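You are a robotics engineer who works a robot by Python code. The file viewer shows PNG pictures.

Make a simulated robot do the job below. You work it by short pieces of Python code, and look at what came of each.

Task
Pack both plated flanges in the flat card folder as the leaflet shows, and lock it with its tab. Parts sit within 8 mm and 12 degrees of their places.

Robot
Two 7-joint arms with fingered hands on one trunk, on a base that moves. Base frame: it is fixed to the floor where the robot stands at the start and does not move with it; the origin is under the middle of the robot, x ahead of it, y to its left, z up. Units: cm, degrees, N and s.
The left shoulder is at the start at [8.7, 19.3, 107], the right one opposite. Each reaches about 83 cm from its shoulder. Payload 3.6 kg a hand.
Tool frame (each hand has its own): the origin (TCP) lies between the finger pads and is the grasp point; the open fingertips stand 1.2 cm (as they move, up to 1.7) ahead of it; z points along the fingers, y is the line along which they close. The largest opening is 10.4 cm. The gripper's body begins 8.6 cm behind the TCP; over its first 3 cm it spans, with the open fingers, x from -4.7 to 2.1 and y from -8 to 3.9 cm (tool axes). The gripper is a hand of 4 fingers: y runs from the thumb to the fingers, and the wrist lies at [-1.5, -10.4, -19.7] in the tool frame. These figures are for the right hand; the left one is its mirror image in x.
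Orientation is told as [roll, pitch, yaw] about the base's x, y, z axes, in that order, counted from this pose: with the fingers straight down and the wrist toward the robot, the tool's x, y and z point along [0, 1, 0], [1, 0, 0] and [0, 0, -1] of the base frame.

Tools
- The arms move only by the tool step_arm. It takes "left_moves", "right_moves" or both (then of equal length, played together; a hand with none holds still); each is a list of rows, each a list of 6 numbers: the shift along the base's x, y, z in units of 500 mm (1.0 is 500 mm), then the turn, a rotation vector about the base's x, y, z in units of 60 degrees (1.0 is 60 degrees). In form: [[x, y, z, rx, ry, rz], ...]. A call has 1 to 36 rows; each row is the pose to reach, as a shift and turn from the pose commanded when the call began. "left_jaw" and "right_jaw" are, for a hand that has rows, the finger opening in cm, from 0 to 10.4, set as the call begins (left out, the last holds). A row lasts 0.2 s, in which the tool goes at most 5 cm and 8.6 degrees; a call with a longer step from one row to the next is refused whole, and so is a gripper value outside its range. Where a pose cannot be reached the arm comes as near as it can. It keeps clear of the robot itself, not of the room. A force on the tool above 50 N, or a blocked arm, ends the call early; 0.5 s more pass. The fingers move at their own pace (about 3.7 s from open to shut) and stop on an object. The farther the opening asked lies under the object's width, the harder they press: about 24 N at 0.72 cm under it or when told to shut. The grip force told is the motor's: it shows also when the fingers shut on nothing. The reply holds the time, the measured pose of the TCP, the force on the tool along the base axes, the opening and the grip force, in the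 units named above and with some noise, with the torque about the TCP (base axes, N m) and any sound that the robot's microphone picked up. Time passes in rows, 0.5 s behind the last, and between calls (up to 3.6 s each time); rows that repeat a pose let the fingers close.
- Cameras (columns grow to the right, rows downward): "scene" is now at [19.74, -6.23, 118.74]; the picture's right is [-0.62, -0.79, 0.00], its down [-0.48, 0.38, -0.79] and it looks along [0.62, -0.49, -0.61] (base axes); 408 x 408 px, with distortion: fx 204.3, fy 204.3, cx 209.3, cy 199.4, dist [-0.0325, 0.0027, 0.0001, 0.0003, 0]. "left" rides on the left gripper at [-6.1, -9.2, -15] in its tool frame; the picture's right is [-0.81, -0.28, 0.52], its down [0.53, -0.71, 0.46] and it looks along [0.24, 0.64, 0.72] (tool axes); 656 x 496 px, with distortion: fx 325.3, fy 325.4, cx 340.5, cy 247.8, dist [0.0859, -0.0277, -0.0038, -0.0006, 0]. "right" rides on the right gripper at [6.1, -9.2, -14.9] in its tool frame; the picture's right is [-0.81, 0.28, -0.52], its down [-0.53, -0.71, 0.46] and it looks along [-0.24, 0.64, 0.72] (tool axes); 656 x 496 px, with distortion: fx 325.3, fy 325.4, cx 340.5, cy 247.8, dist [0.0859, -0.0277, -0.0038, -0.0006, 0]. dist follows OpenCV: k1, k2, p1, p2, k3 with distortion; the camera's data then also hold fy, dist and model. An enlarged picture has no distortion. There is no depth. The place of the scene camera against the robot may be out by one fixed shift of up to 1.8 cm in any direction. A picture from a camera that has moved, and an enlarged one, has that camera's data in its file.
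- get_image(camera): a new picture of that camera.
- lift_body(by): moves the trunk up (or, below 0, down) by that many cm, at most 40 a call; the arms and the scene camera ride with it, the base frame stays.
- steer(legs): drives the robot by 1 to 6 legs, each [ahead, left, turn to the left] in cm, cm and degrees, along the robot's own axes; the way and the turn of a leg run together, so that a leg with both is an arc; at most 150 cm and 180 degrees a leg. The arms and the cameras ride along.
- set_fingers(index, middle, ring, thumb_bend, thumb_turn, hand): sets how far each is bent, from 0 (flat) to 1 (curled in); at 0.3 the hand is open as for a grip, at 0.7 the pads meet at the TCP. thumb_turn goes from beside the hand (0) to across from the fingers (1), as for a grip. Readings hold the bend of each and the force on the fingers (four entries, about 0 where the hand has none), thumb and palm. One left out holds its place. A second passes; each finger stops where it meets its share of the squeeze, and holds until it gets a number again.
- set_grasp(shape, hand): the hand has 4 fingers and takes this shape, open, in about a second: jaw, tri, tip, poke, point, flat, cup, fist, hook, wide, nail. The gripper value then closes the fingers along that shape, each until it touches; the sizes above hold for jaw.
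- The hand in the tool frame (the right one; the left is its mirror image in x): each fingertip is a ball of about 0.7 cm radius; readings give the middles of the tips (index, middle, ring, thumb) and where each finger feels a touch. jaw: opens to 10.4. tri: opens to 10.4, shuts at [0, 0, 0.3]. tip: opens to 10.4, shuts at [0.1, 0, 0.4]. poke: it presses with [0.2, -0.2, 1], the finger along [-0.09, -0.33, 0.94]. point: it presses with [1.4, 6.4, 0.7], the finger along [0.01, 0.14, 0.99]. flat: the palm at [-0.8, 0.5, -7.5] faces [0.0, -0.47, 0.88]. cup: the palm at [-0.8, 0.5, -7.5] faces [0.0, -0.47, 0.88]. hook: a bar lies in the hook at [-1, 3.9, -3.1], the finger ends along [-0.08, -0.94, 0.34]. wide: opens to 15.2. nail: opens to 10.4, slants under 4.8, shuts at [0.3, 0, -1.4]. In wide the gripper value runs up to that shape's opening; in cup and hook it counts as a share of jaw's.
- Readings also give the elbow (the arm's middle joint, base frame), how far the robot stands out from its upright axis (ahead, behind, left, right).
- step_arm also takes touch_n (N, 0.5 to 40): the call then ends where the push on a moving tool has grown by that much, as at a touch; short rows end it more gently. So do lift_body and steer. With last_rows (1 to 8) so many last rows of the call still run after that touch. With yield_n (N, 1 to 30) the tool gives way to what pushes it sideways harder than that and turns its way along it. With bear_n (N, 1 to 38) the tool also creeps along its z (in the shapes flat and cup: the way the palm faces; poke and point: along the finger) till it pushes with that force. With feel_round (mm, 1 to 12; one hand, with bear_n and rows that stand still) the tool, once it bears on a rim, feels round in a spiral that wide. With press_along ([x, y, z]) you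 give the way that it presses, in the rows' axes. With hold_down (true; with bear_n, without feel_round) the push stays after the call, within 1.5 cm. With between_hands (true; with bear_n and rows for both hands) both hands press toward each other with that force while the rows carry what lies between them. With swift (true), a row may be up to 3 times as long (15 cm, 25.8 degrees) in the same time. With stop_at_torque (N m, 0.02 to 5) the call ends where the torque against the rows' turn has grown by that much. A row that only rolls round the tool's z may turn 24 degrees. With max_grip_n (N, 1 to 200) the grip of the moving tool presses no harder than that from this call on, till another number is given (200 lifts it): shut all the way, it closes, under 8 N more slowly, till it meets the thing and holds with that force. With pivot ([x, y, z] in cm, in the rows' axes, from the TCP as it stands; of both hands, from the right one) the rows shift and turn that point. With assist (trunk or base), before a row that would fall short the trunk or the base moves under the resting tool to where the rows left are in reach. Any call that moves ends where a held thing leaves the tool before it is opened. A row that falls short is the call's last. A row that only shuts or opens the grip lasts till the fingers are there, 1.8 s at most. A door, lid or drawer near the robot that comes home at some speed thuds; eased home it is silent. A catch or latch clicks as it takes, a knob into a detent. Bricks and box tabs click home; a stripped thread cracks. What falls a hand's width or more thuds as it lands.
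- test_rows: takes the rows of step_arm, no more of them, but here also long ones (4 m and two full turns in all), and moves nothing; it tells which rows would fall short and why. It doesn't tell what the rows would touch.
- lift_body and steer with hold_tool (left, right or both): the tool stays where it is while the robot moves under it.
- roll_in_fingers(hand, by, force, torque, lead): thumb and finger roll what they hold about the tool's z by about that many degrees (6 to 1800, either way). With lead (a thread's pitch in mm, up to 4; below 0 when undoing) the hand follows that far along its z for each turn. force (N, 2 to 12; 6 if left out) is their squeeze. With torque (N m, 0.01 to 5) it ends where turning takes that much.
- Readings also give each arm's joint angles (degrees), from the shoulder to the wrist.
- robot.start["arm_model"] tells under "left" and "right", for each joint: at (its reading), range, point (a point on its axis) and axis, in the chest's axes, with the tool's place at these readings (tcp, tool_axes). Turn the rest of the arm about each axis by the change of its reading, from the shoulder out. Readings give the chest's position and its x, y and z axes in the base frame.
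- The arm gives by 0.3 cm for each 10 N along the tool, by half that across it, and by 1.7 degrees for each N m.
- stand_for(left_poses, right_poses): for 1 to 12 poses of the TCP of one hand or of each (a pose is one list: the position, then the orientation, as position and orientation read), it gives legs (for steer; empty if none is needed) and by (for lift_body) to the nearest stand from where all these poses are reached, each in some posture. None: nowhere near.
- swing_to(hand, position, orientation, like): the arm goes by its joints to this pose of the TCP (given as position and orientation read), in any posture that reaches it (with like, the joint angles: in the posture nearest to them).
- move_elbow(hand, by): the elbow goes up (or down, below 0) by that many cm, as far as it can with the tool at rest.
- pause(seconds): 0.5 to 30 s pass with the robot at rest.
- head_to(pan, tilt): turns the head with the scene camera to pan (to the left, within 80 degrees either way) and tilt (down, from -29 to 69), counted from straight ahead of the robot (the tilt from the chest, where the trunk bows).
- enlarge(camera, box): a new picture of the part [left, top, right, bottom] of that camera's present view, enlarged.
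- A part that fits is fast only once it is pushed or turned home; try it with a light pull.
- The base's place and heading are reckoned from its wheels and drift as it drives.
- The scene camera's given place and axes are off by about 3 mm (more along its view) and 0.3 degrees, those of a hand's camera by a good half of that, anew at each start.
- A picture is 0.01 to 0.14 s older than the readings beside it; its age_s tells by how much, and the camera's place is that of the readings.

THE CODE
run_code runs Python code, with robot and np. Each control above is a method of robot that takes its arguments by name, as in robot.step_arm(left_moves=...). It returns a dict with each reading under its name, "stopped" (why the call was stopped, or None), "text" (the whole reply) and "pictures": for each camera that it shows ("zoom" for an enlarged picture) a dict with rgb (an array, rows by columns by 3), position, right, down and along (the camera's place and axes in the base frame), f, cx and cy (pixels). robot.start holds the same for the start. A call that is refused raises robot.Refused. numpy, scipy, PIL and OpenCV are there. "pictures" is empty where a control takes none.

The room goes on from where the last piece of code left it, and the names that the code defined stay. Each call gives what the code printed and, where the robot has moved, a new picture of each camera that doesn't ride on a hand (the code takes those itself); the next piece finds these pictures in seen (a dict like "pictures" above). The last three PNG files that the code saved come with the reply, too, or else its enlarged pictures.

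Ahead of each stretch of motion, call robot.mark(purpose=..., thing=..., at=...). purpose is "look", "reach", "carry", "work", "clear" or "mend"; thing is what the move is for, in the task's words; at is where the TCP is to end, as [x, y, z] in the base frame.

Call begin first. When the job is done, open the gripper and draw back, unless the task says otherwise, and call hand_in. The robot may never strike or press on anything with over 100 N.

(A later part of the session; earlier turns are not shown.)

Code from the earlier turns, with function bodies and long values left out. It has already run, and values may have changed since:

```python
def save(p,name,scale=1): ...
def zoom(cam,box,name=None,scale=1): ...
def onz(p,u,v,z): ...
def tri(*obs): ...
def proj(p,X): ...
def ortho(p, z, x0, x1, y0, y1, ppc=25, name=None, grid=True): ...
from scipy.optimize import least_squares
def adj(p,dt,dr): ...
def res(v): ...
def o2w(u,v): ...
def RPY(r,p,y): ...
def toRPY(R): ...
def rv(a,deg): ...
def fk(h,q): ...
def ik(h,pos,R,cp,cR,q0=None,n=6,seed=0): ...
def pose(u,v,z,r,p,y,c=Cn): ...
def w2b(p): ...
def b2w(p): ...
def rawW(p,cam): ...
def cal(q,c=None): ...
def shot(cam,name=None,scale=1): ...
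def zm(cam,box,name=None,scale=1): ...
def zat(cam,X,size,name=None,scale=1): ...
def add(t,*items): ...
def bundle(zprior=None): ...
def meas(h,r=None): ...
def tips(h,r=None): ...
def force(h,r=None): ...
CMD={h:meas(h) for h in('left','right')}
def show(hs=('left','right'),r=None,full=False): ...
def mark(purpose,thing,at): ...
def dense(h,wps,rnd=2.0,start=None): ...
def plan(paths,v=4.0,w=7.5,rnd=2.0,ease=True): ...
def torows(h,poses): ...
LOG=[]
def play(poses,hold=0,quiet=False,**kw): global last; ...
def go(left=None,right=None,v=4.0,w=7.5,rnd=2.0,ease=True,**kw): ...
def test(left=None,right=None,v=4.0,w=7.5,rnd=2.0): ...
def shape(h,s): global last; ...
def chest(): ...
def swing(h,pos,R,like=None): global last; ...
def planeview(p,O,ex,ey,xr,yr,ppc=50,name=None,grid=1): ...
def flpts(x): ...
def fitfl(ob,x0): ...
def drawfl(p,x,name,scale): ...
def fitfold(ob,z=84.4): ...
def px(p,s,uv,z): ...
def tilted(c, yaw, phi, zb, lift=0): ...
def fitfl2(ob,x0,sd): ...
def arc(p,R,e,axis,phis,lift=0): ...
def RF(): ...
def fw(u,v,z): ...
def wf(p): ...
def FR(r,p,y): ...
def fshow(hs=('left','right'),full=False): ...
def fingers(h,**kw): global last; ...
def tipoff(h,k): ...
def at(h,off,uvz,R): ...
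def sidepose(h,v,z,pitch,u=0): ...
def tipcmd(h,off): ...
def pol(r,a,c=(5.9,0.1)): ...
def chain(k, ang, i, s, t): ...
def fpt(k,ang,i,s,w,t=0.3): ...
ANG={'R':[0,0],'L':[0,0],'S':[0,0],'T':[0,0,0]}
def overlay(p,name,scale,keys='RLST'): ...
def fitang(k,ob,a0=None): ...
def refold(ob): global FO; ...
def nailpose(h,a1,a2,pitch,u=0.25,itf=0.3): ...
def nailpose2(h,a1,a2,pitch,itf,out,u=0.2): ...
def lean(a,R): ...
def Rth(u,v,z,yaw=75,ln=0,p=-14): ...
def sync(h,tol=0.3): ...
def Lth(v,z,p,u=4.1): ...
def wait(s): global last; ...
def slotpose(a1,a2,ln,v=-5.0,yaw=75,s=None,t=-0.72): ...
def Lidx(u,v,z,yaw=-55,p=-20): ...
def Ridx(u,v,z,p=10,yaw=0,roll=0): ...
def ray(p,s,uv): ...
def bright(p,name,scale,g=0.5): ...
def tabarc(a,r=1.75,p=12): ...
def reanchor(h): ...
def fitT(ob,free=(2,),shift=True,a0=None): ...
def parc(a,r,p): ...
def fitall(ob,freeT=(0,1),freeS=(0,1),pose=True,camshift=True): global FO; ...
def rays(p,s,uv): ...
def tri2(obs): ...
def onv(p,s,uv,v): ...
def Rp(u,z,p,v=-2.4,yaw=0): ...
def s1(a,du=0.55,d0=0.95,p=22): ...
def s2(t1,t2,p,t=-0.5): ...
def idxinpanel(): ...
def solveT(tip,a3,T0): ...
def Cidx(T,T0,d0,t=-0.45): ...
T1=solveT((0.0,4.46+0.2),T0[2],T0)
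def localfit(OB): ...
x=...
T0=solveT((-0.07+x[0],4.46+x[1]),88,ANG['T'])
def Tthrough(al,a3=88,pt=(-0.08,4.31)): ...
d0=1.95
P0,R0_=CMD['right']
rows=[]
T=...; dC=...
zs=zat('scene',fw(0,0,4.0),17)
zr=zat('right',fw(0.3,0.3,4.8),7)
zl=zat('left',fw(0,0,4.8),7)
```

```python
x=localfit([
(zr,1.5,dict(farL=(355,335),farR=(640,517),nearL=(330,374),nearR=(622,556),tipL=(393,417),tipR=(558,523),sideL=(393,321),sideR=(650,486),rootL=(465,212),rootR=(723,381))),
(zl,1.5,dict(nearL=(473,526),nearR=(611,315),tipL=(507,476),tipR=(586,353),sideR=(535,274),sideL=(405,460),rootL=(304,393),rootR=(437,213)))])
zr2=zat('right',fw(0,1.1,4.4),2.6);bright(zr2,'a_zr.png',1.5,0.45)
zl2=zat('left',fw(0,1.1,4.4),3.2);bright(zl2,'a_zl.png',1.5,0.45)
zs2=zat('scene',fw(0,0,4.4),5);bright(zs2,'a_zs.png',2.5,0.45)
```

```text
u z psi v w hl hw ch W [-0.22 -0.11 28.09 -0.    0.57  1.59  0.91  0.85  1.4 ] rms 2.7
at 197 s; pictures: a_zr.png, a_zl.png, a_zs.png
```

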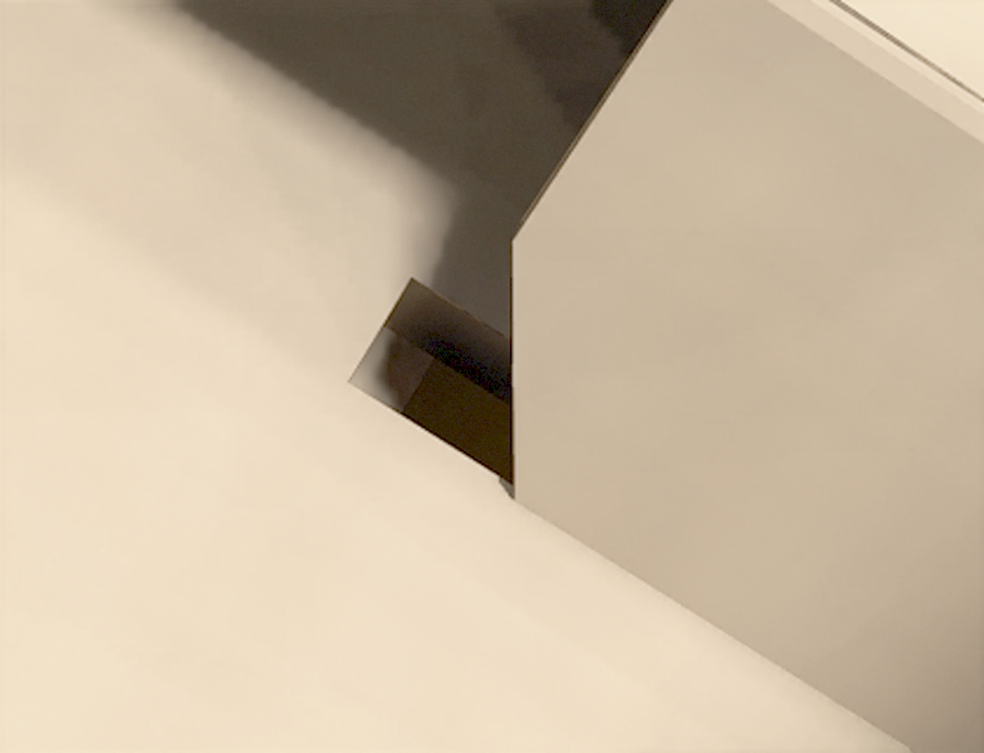

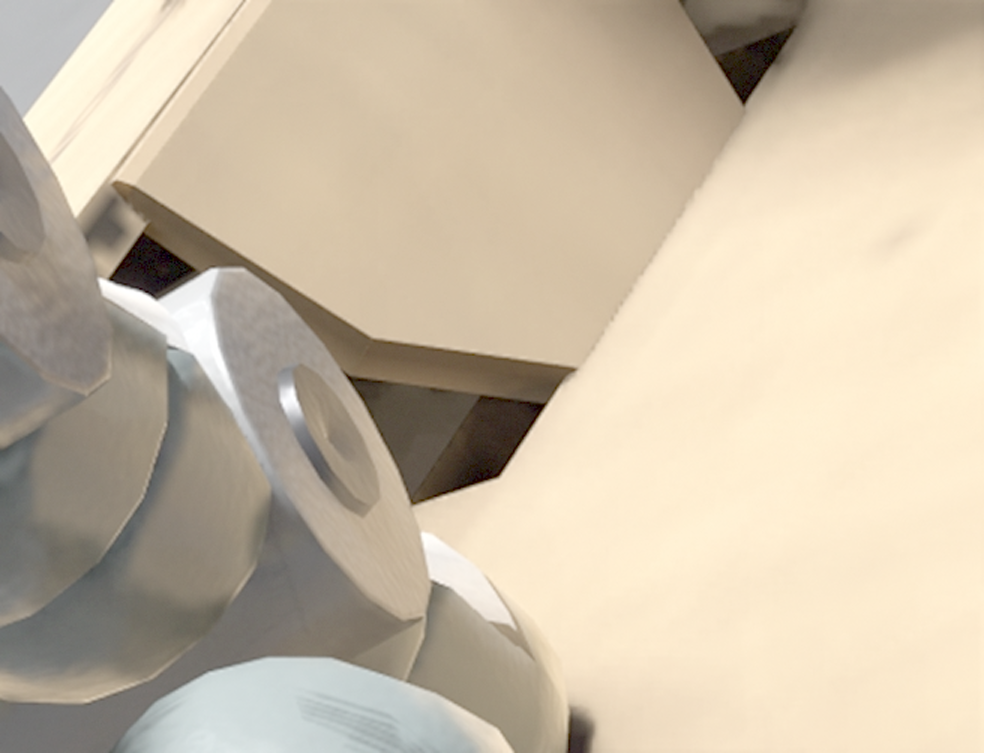

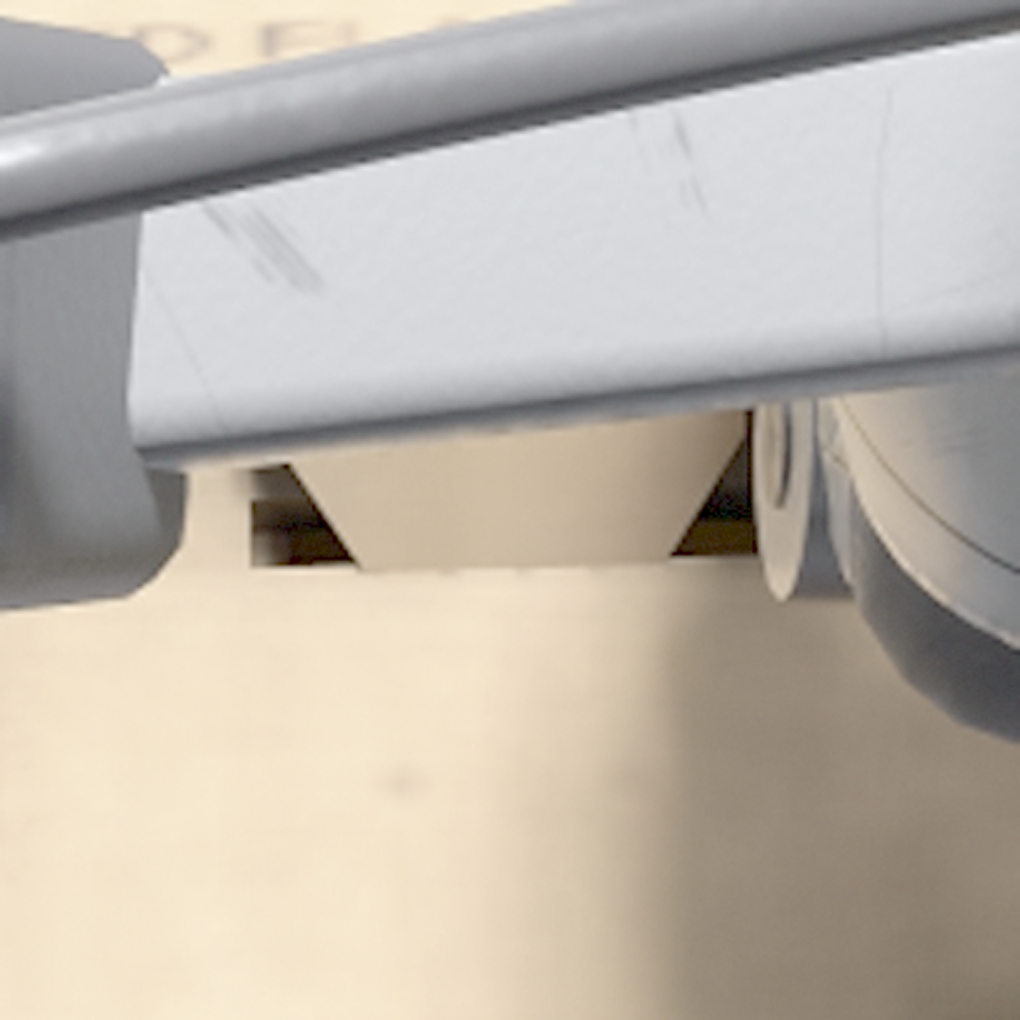

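```python
Pfree=P0.copy()
def off(du,dz): return (Pfree+RF()@[du,0,dz],R0_)
print(RF().T@(CMD['right'][0]-Pfree))
mark('mend','tab of the folder',off(-0.15,-0.08)[0])
play({'right':[off(-0.6,-0.95),off(-0.38,-0.55),off(-0.22,-0.25),off(-0.15,-0.08)]},quiet=True)
fshow()
zr=zat('right',fw(0.3,0.0,5),5);bright(zr,'a_zr.png',1.5,0.6)
zl=zat('left',fw(0,0,5),5);bright(zl,'a_zl.png',1.5,0.6)
zs=zat('scene',fw(0,0,4.6),5);bright(zs,'a_zs.png',2.5,0.6)
```

```text
[-0.75 -0.   -1.22]
t 198.5 stopped: None
  left [-3.78  9.69  2.33] [ -0.1 -21.6 -53.8] F [-1.1  1.5  4.5] mean None w 0.0 grip 0.1 ff [4.0, 0.0, 0.0, 0.0, 0.0, 0.1]
    idx [-1.47  4.18  4.56] mid [-4.66 12.58  7.46] ring [-3.61 13.73  7.84] thumb [-4.03  7.09  5.96]
    touch idx [-1.44  4.12  4.08] tool [-1.4, 6.11, 0.54]
  right [-3.45 -3.76  5.98] [ 0.1 -4.3 -0.3] F [2.8 0.1 3.2] mean None w 9.58 grip 0.1 ff [3.8, 0.0, 0.0, 0.1, 0.0, 0.0]
    idx [ 2.18 -2.43  6.19] mid [-4.62 -4.79 11.57] ring [-4.89 -6.28 12.18] thumb [-0.56 -1.97  8.9 ]
    touch idx [ 1.94 -2.44  5.82] tool [1.35, 5.36, 0.57]
at 198 s; pictures: scene, a_zr.png, a_zl.png, a_zs.png
```

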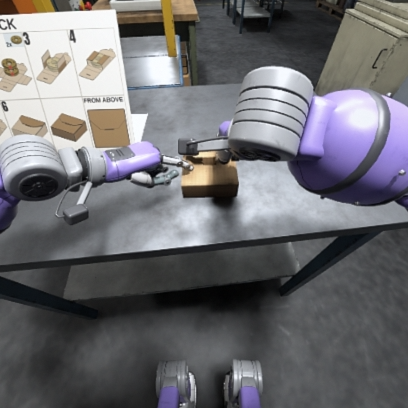

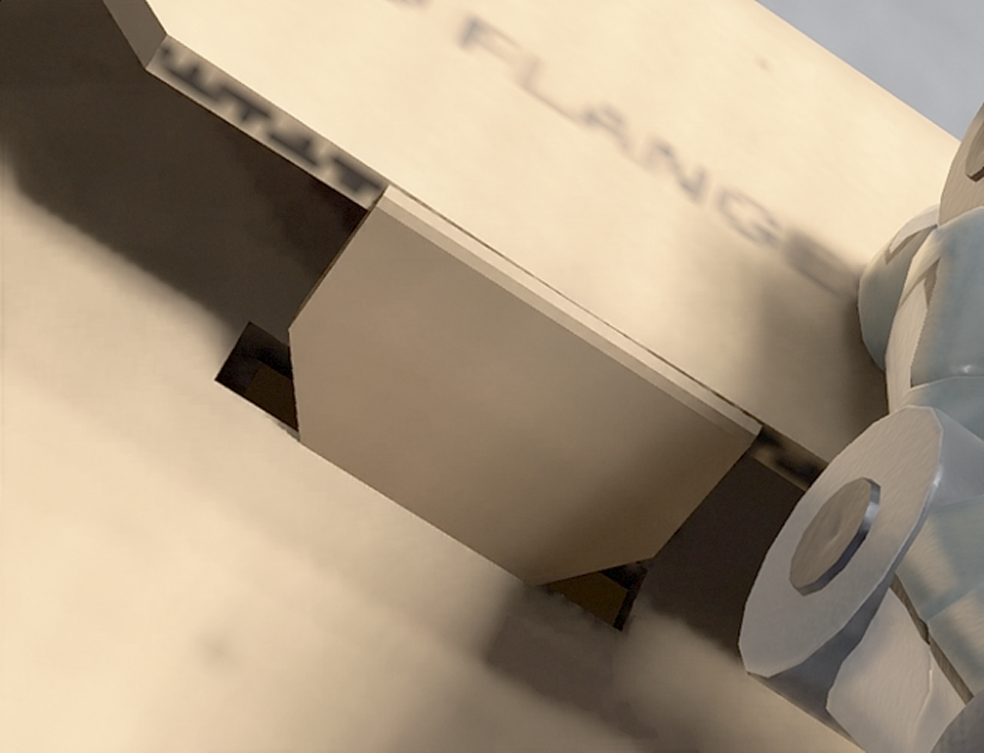

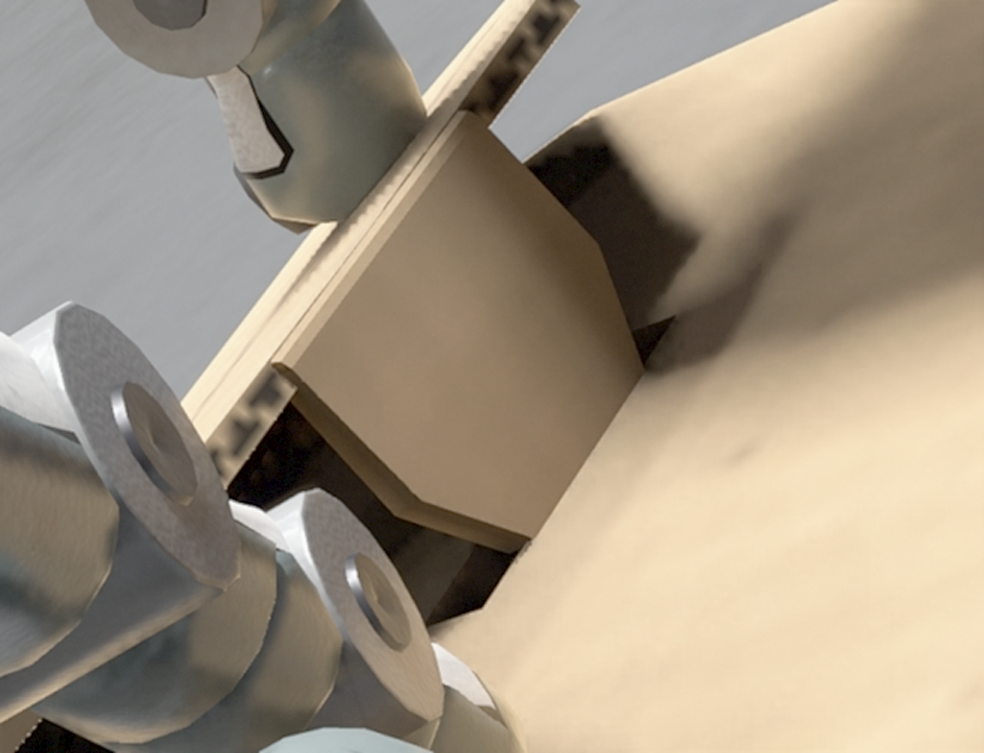

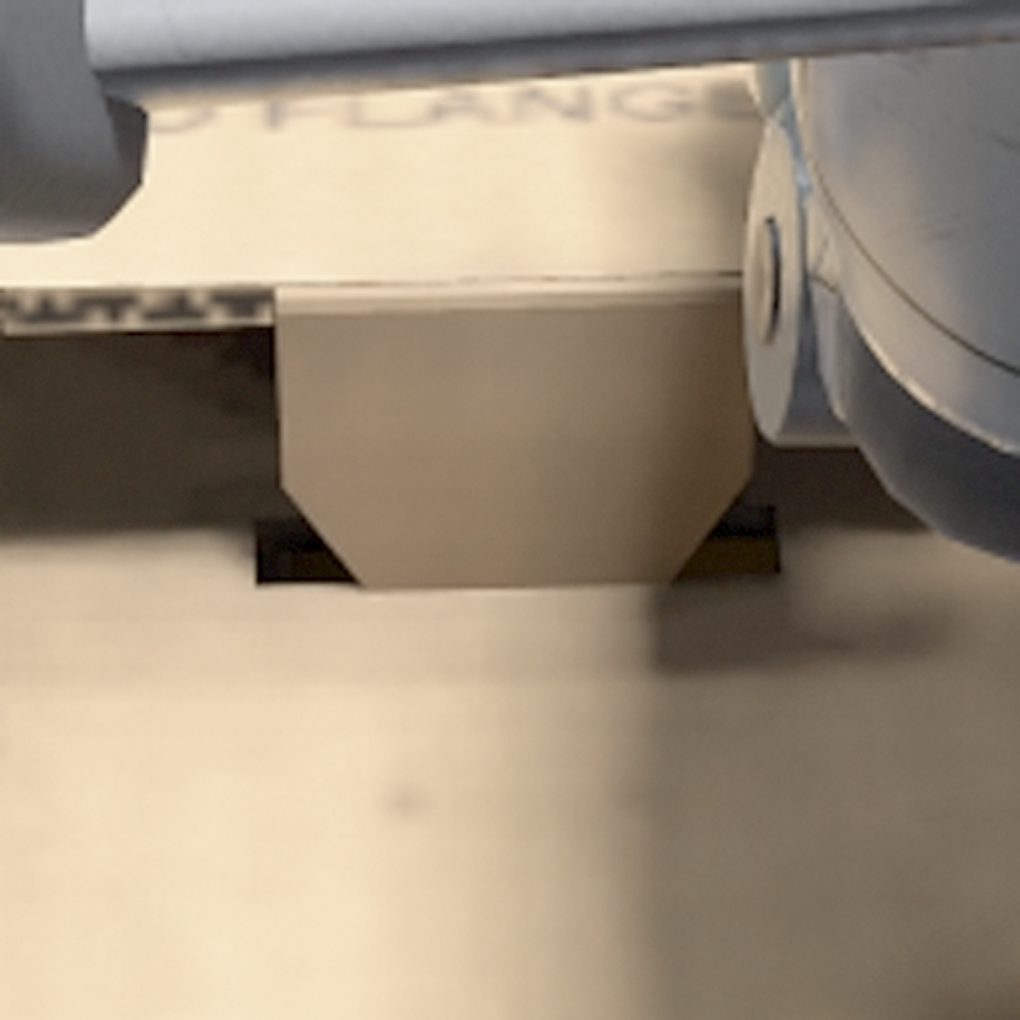

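```python
x=localfit([(zs,2.5,dict(farL=(255,521),farR=(777,505),nearL=(255,585),nearR=(781,572),tipL=(363,591),tipR=(669,583),sideL=(281,485),sideR=(752,471),rootL=(275,318))),
(zr,1.5,dict(farL=(249,321),nearL=(214,380),nearR=(622,632),tipL=(300,443),tipR=(530,587),sideL=(289,331),sideR=(654,557),rootL=(378,207),rootR=(750,447))),
(zl,1.5,dict(nearL=(482,607),nearR=(676,316),tipL=(531,540),tipR=(645,370),sideR=(597,244),sideL=(421,501),rootL=(294,372),rootR=(481,118)))])
r=robot.get_image(camera='right');print({k:v for k,v in r.items() if k in('time','right_fingertips','right_bend','right_contact_force')})
zr=zat('right',fw(0.3,0.0,5),5);bright(zr,'a_zr.png',1.5,0.6)
zl=zat('left',fw(0,0,5),5);bright(zl,'a_zl.png',1.5,0.6)
```

```text
u z psi v w hl hw ch W [-0.18 -0.07  6.79  0.    0.57  1.59  0.92  0.82  1.4 ] rms 2.6
{}
at 198 s; pictures: a_zr.png, a_zl.png
```

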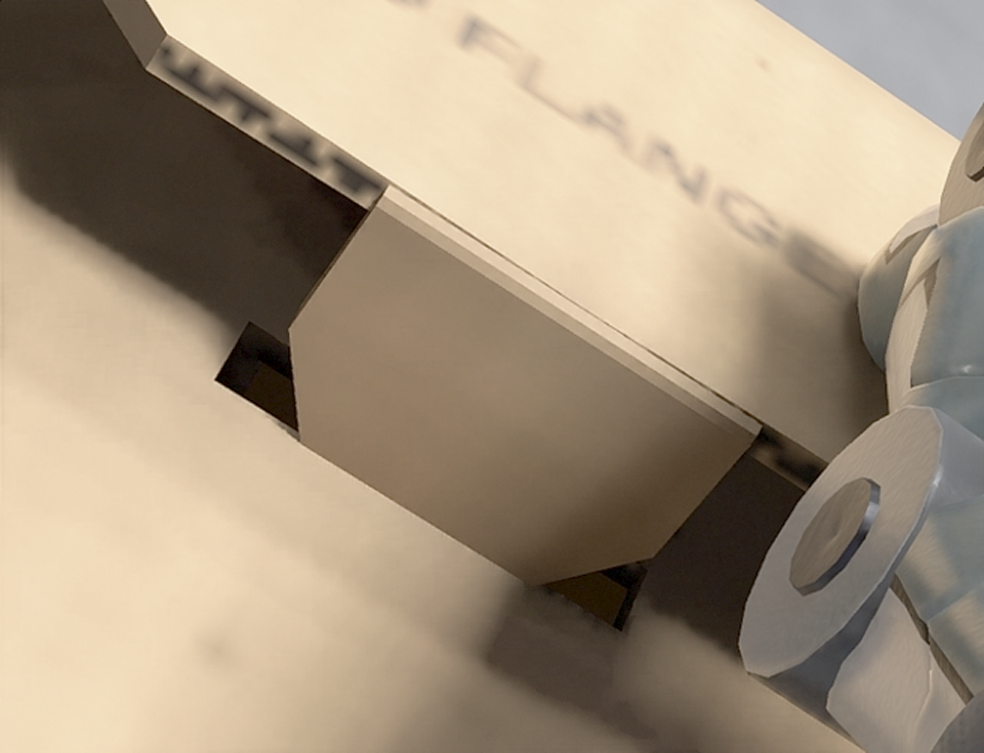

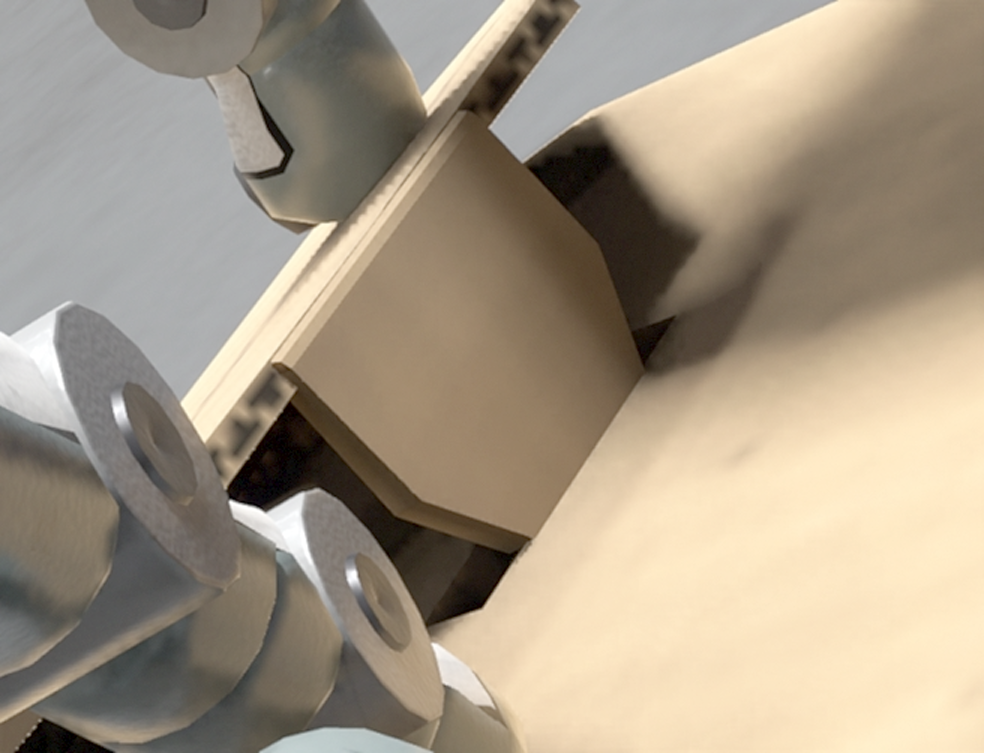

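```python
mark('mend','tab of the folder',off(0.15,-0.02)[0])
play({'right':[off(-0.05,-0.04),off(0.07,-0.02),off(0.15,-0.02)]},quiet=True)
fshow(full=True)
def look3():
    global zr,zl,zs
    zr=zat('right',fw(0.3,0.0,5),5);bright(zr,'a_zr.png',1.5,0.6)
    zl=zat('left',fw(0,0,5),5);bright(zl,'a_zl.png',1.5,0.6)
    zs=zat('scene',fw(0,0,4.6),5);bright(zs,'a_zs.png',2.5,0.6)
look3()
```

```text
t 199.6 stopped: None
  left [-3.91  9.54  2.21] [ -0.1 -21.5 -53.9] F [-0.7 -1.   3.6] mean None w 9.6 grip 0.1 ff [2.9, 0.1, 0.0, 0.1, 0.1, 0.0]
    idx [-1.57  3.95  4.62] mid [-4.78 12.42  7.34] ring [-3.73 13.58  7.72] thumb [-4.16  6.94  5.83]
    touch idx [-1.56  4.01  4.07] tool [-1.36, 6.13, 0.42]
    q [71.3, 62.5, -53.8, 126.2, 61.2, -35.6, 6.8] point [0.29, 1.0, 1.0, 0.98, 0.88] [[-1.4, 6.37, -0.08], [0.99, -0.76, -5.82], [2.52, -0.91, -6.29], [-1.74, 3.15, -2.65]]
  right [-3.34 -3.79  5.85] [-0.  -4.2 -0.1] F [ 0.3 -0.2  2.1] mean None w 9.58 grip 0.0 ff [2.1, 0.1, 0.0, 0.0, 0.0, 0.0]
    idx [ 2.76 -2.41  6.39] mid [-4.49 -4.81 11.44] ring [-4.76 -6.3  12.05] thumb [-0.45 -1.98  8.76]
    touch idx [ 2.57 -2.34  5.8 ] tool [1.46, 5.89, 0.48]
    q [93.9, 31.5, -66.4, 127.5, 33.1, -102.6, 73.8] point [0.3, 1.0, 1.0, 0.98, 0.87] [[1.39, 6.12, -0.09], [-1.02, -0.74, -5.66], [-2.51, -0.96, -6.29], [1.81, 3.09, -2.69]]
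at 200 s; pictures: scene, a_zr.png, a_zl.png, a_zs.png
```

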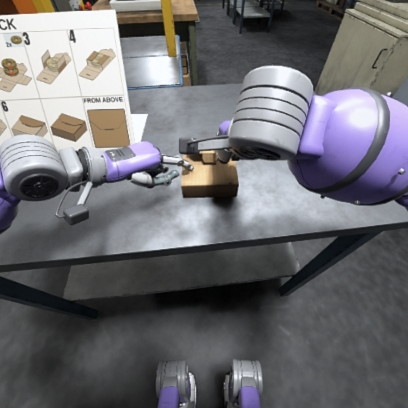

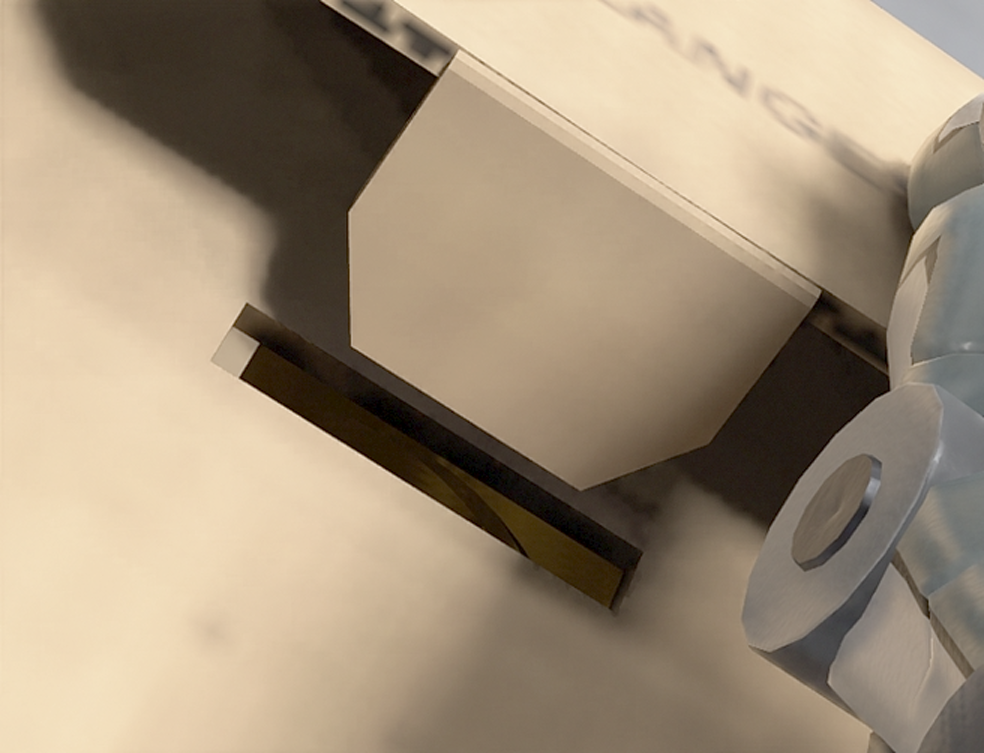

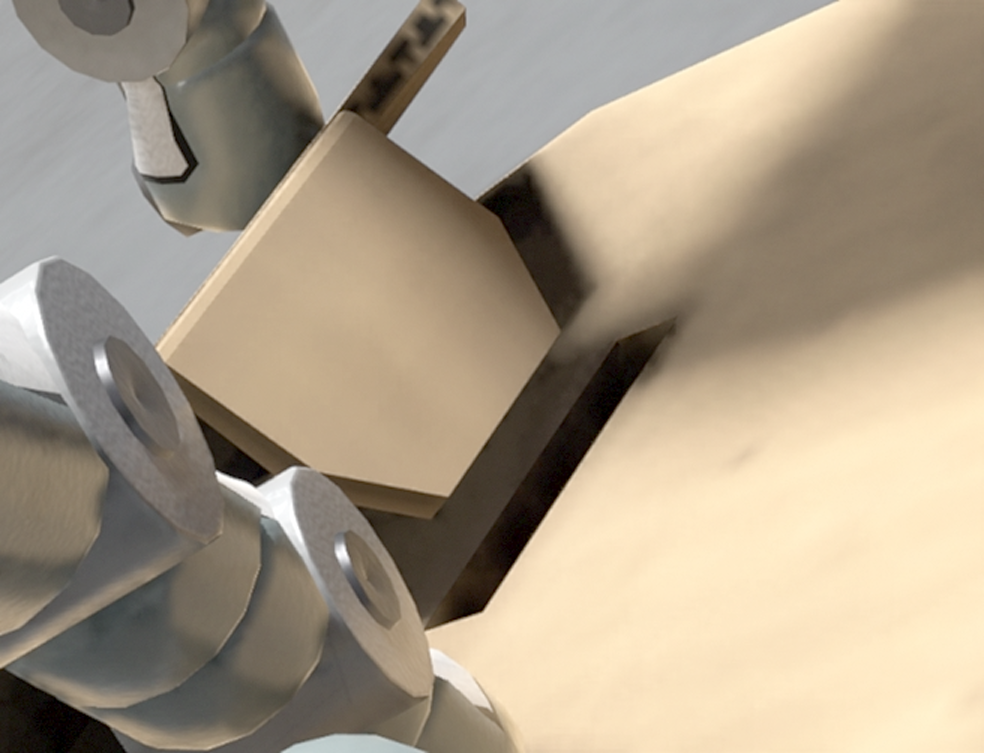

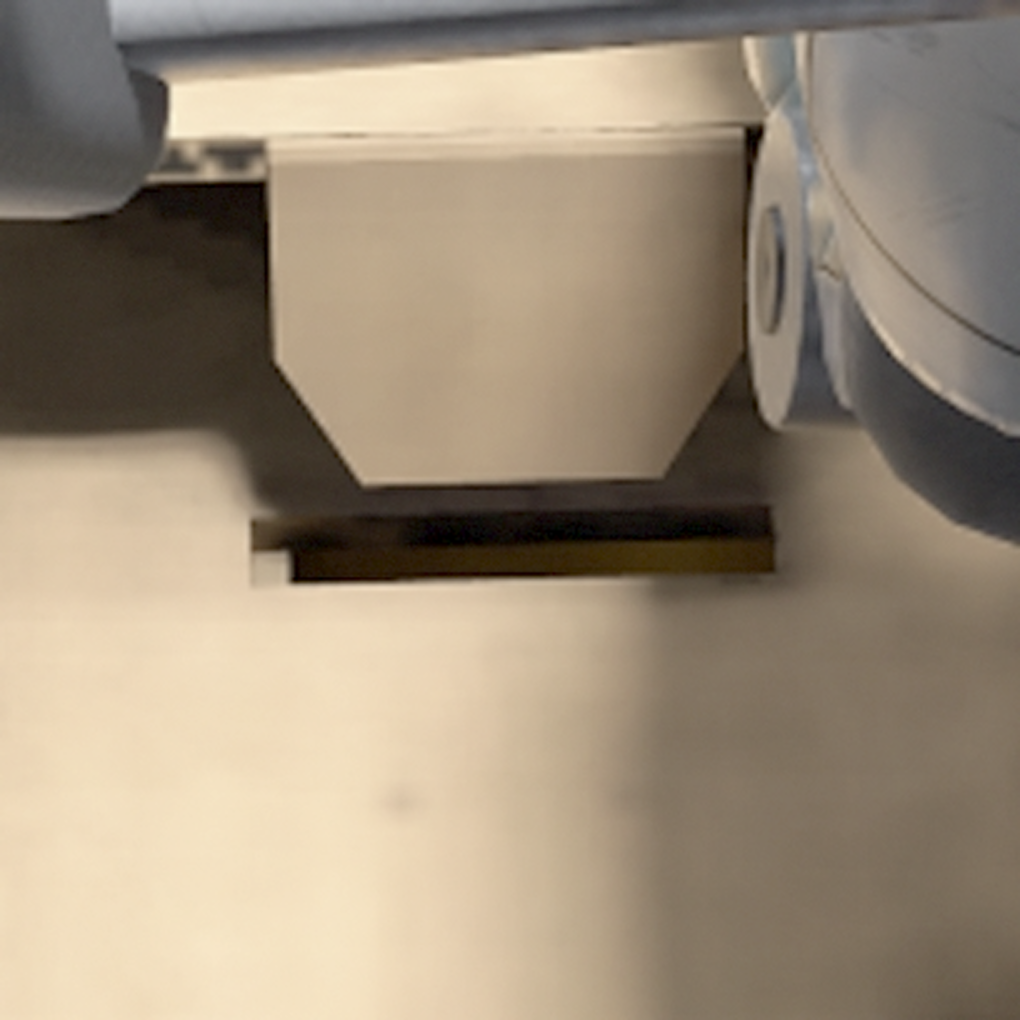

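```python
x=localfit([(zs,2.5,dict(farL=(251,519),farR=(773,504),nearL=(251,585),nearR=(776,572),tipL=(362,487),tipR=(664,479),sideL=(275,359),rootL=(270,166),rootR=(743,153))),
(zr,1.5,dict(farL=(246,302),farR=(643,551),nearL=(211,361),nearR=(614,611),tipL=(351,347),tipR=(582,490),sideL=(348,212),sideR=(709,444),rootL=(448,69),rootR=(811,309))),
(zl,1.5,dict(nearL=(483,610),nearR=(677,318),farR=(617,341),tipL=(449,497),tipinL=(433,519),tipR=(560,330),sideR=(497,215),sideL=(325,475),rootL=(176,368),rootR=(358,114)))])
Tn=solveT((-0.07+x[0],4.46+x[1]),88,T0);Tn[2]=270-x[2]-Tn[0]-Tn[1];Tn=solveT((-0.07+x[0],4.46+x[1]),Tn[2],T0);print(np.round(Tn,1))
for tip in((0.04,0.12),(0.03,0.0),(0.0,-0.2)):
    Tt=solveT((-0.07+tip[0],4.46+tip[1]),Tn[2],Tn);print(tip,np.round(Tt,1),(Cidx(Tt,Tn,d0)-Cidx(Tn,Tn,d0)).round(2))
print([ (r['time'],r['right_fingertips'][0],r['right_finger forces'][0]) for r in LOG[-8:]])
```

```text
u z psi v w hl hw ch W [ 0.18  0.4  21.94 -0.01  0.58  1.59  0.9   0.83  1.4 ] rms 3.2
[83.4 75.  89.5]
(0.04, 0.12) [85.1 76.  89.5] [-0.2  -0.16]
(0.03, 0.0) [85.3 76.9 89.5] [-0.23 -0.23]
(0.0, -0.2) [85.7 78.3 89.5] [-0.31 -0.35]
[(187.2, [1.36, 6.84, -0.19], 0.1), (188.7, [1.4, 6.25, 0.01], 0.0), (191.0, [1.37, 6.2, 0.04], 3.3), (193.3, [1.31, 6.29, -0.04], 2.7), (195.0, [1.39, 6.28, 0.0], 2.5), (197.1, [1.36, 6.8, -0.2], 10.4), (198.5, [1.36, 5.62, 0.21], 3.8), (199.6, [1.39, 6.12, -0.09], 2.1)]
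at 200 s; pictures: none, as the robot has not moved
```

```python
def nudge(*steps,**kw):
    P,R=CMD['right'];return play({'right':[(P+RF()@[du,0,dz],R) for du,dz in steps]},quiet=True,**kw)
mark('work','tab of the folder',CMD['right'][0]+RF()@[-0.9,0,-1.3])
nudge((-0.13,-0.06),(-0.24,-0.15))
fshow('right',full=True);look3()
```

```text
t 200.8 stopped: None
  right [-3.53 -3.83  5.7 ] [ 0.2 -4.2 -0.1] F [0.6 0.4 2. ] mean None w 0.0 grip 0.1 ff [1.9, 0.1, 0.0, 0.0, 0.0, 0.1]
    idx [ 2.76 -2.43  6.25] mid [-4.68 -4.87 11.29] ring [-4.95 -6.36 11.89] thumb [-0.64 -2.03  8.62]
    touch idx [ 2.63 -2.4   5.71] tool [1.44, 6.14, 0.45]
    q [93.6, 31.6, -66.6, 127.8, 32.7, -102.8, 74.1] point [0.29, 1.0, 1.0, 0.98, 0.87] [[1.41, 6.31, -0.08], [-1.02, -0.74, -5.66], [-2.51, -0.96, -6.29], [1.81, 3.09, -2.69]]
at 201 s; pictures: scene, a_zr.png, a_zl.png, a_zs.png
```

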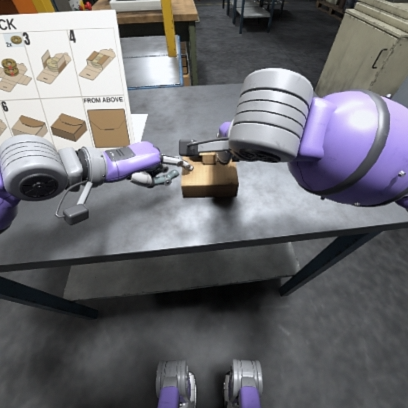

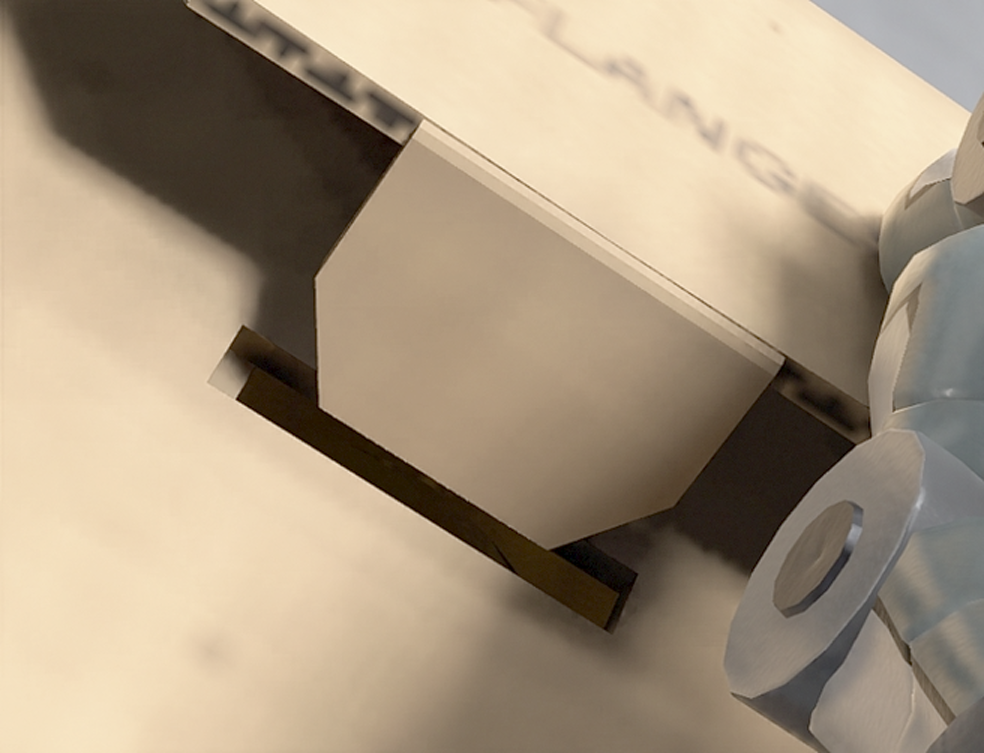

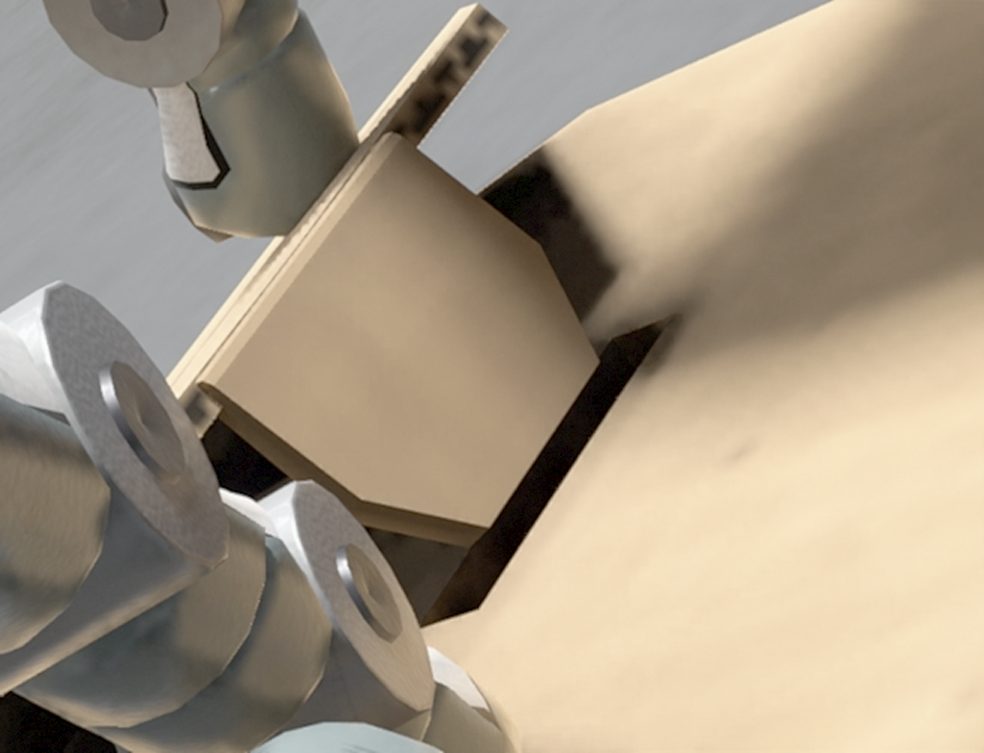

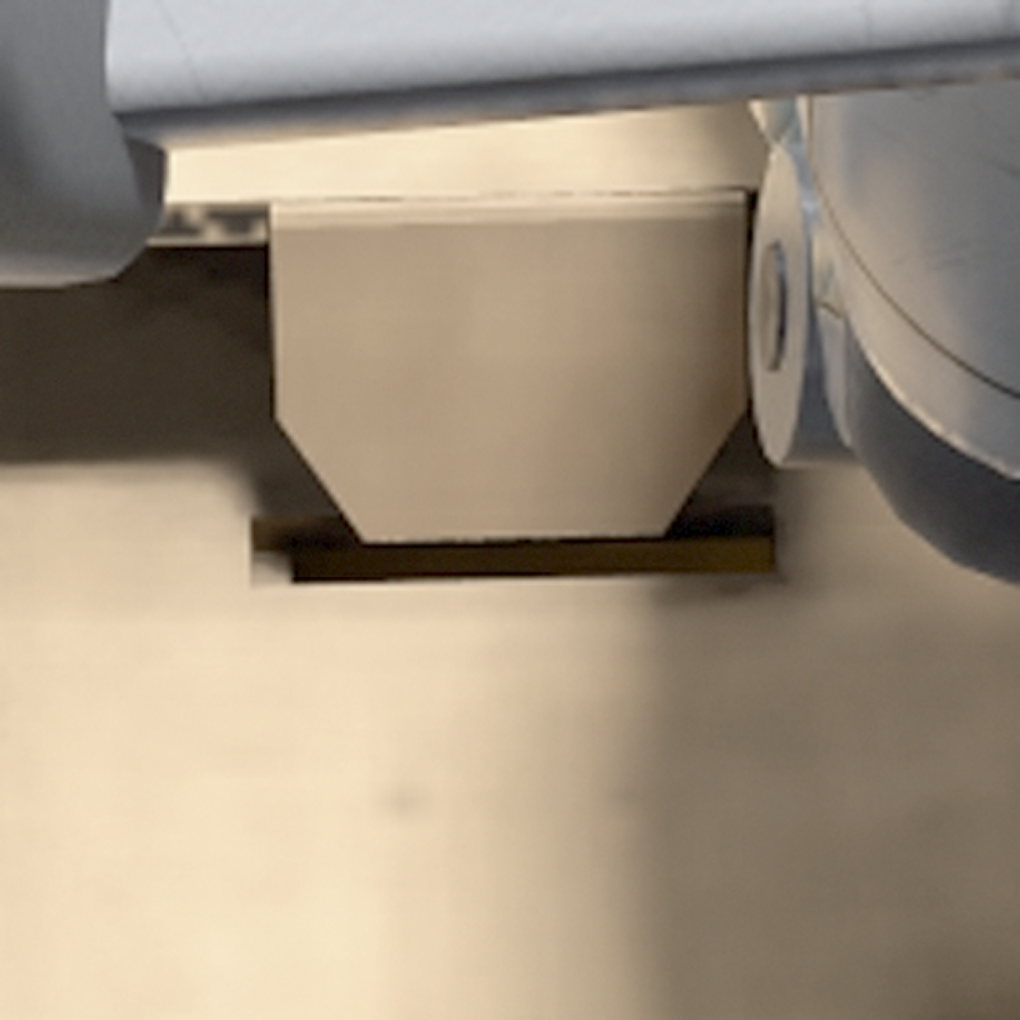

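```python
x=localfit([(zs,2.5,dict(farL=(251,519),farR=(773,504),nearL=(251,585),nearR=(776,572),tipL=(361,545),tipR=(665,537),sideL=(275,419),rootL=(270,229),rootR=(743,217))),
(zr,1.5,dict(farL=(243,324),farR=(637,574),nearL=(207,382),nearR=(610,633),tipL=(318,407),tipR=(551,551),sideL=(314,277),sideR=(677,507),rootL=(412,139),rootR=(776,378))),
(zl,1.5,dict(nearL=(478,608),nearR=(673,316),farR=(613,339),tipL=(490,528),tipinL=(470,549),tipR=(600,361),sideR=(540,244),sideL=(363,500),rootL=(219,391),rootR=(402,134)))])
if -0.08<x[0]<0.14:
    du=-0.1-(x[0]-0.04)
    nudge((du*.45,-0.1),(du*.75,-0.2),(du,-0.3))
    fshow('right',full=True);look3()
```

```text
u z psi v w hl hw ch W [ 0.03  0.08 19.08 -0.01  0.58  1.59  0.91  0.83  1.4 ] rms 2.5
t 201.9 stopped: None
  right [-3.56 -3.86  5.45] [ 0.2 -4.2 -0.1] F [ 0.3 -0.9  3.2] mean None w 9.6 grip 0.1 ff [2.7, 0.0, 0.0, 0.0, 0.0, 0.0]
    idx [ 2.66 -2.47  5.89] mid [-4.72 -4.89 11.04] ring [-4.98 -6.39 11.64] thumb [-0.68 -2.06  8.37]
    touch idx [ 2.38 -2.5   5.41] tool [1.36, 5.92, 0.48]
    q [93.2, 31.6, -66.8, 128.0, 32.2, -102.8, 74.3] point [0.29, 1.0, 1.0, 0.98, 0.87] [[1.4, 6.24, 0.02], [-1.02, -0.74, -5.66], [-2.51, -0.96, -6.29], [1.81, 3.09, -2.69]]
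at 202 s; pictures: scene, a_zr.png, a_zl.png, a_zs.png
```

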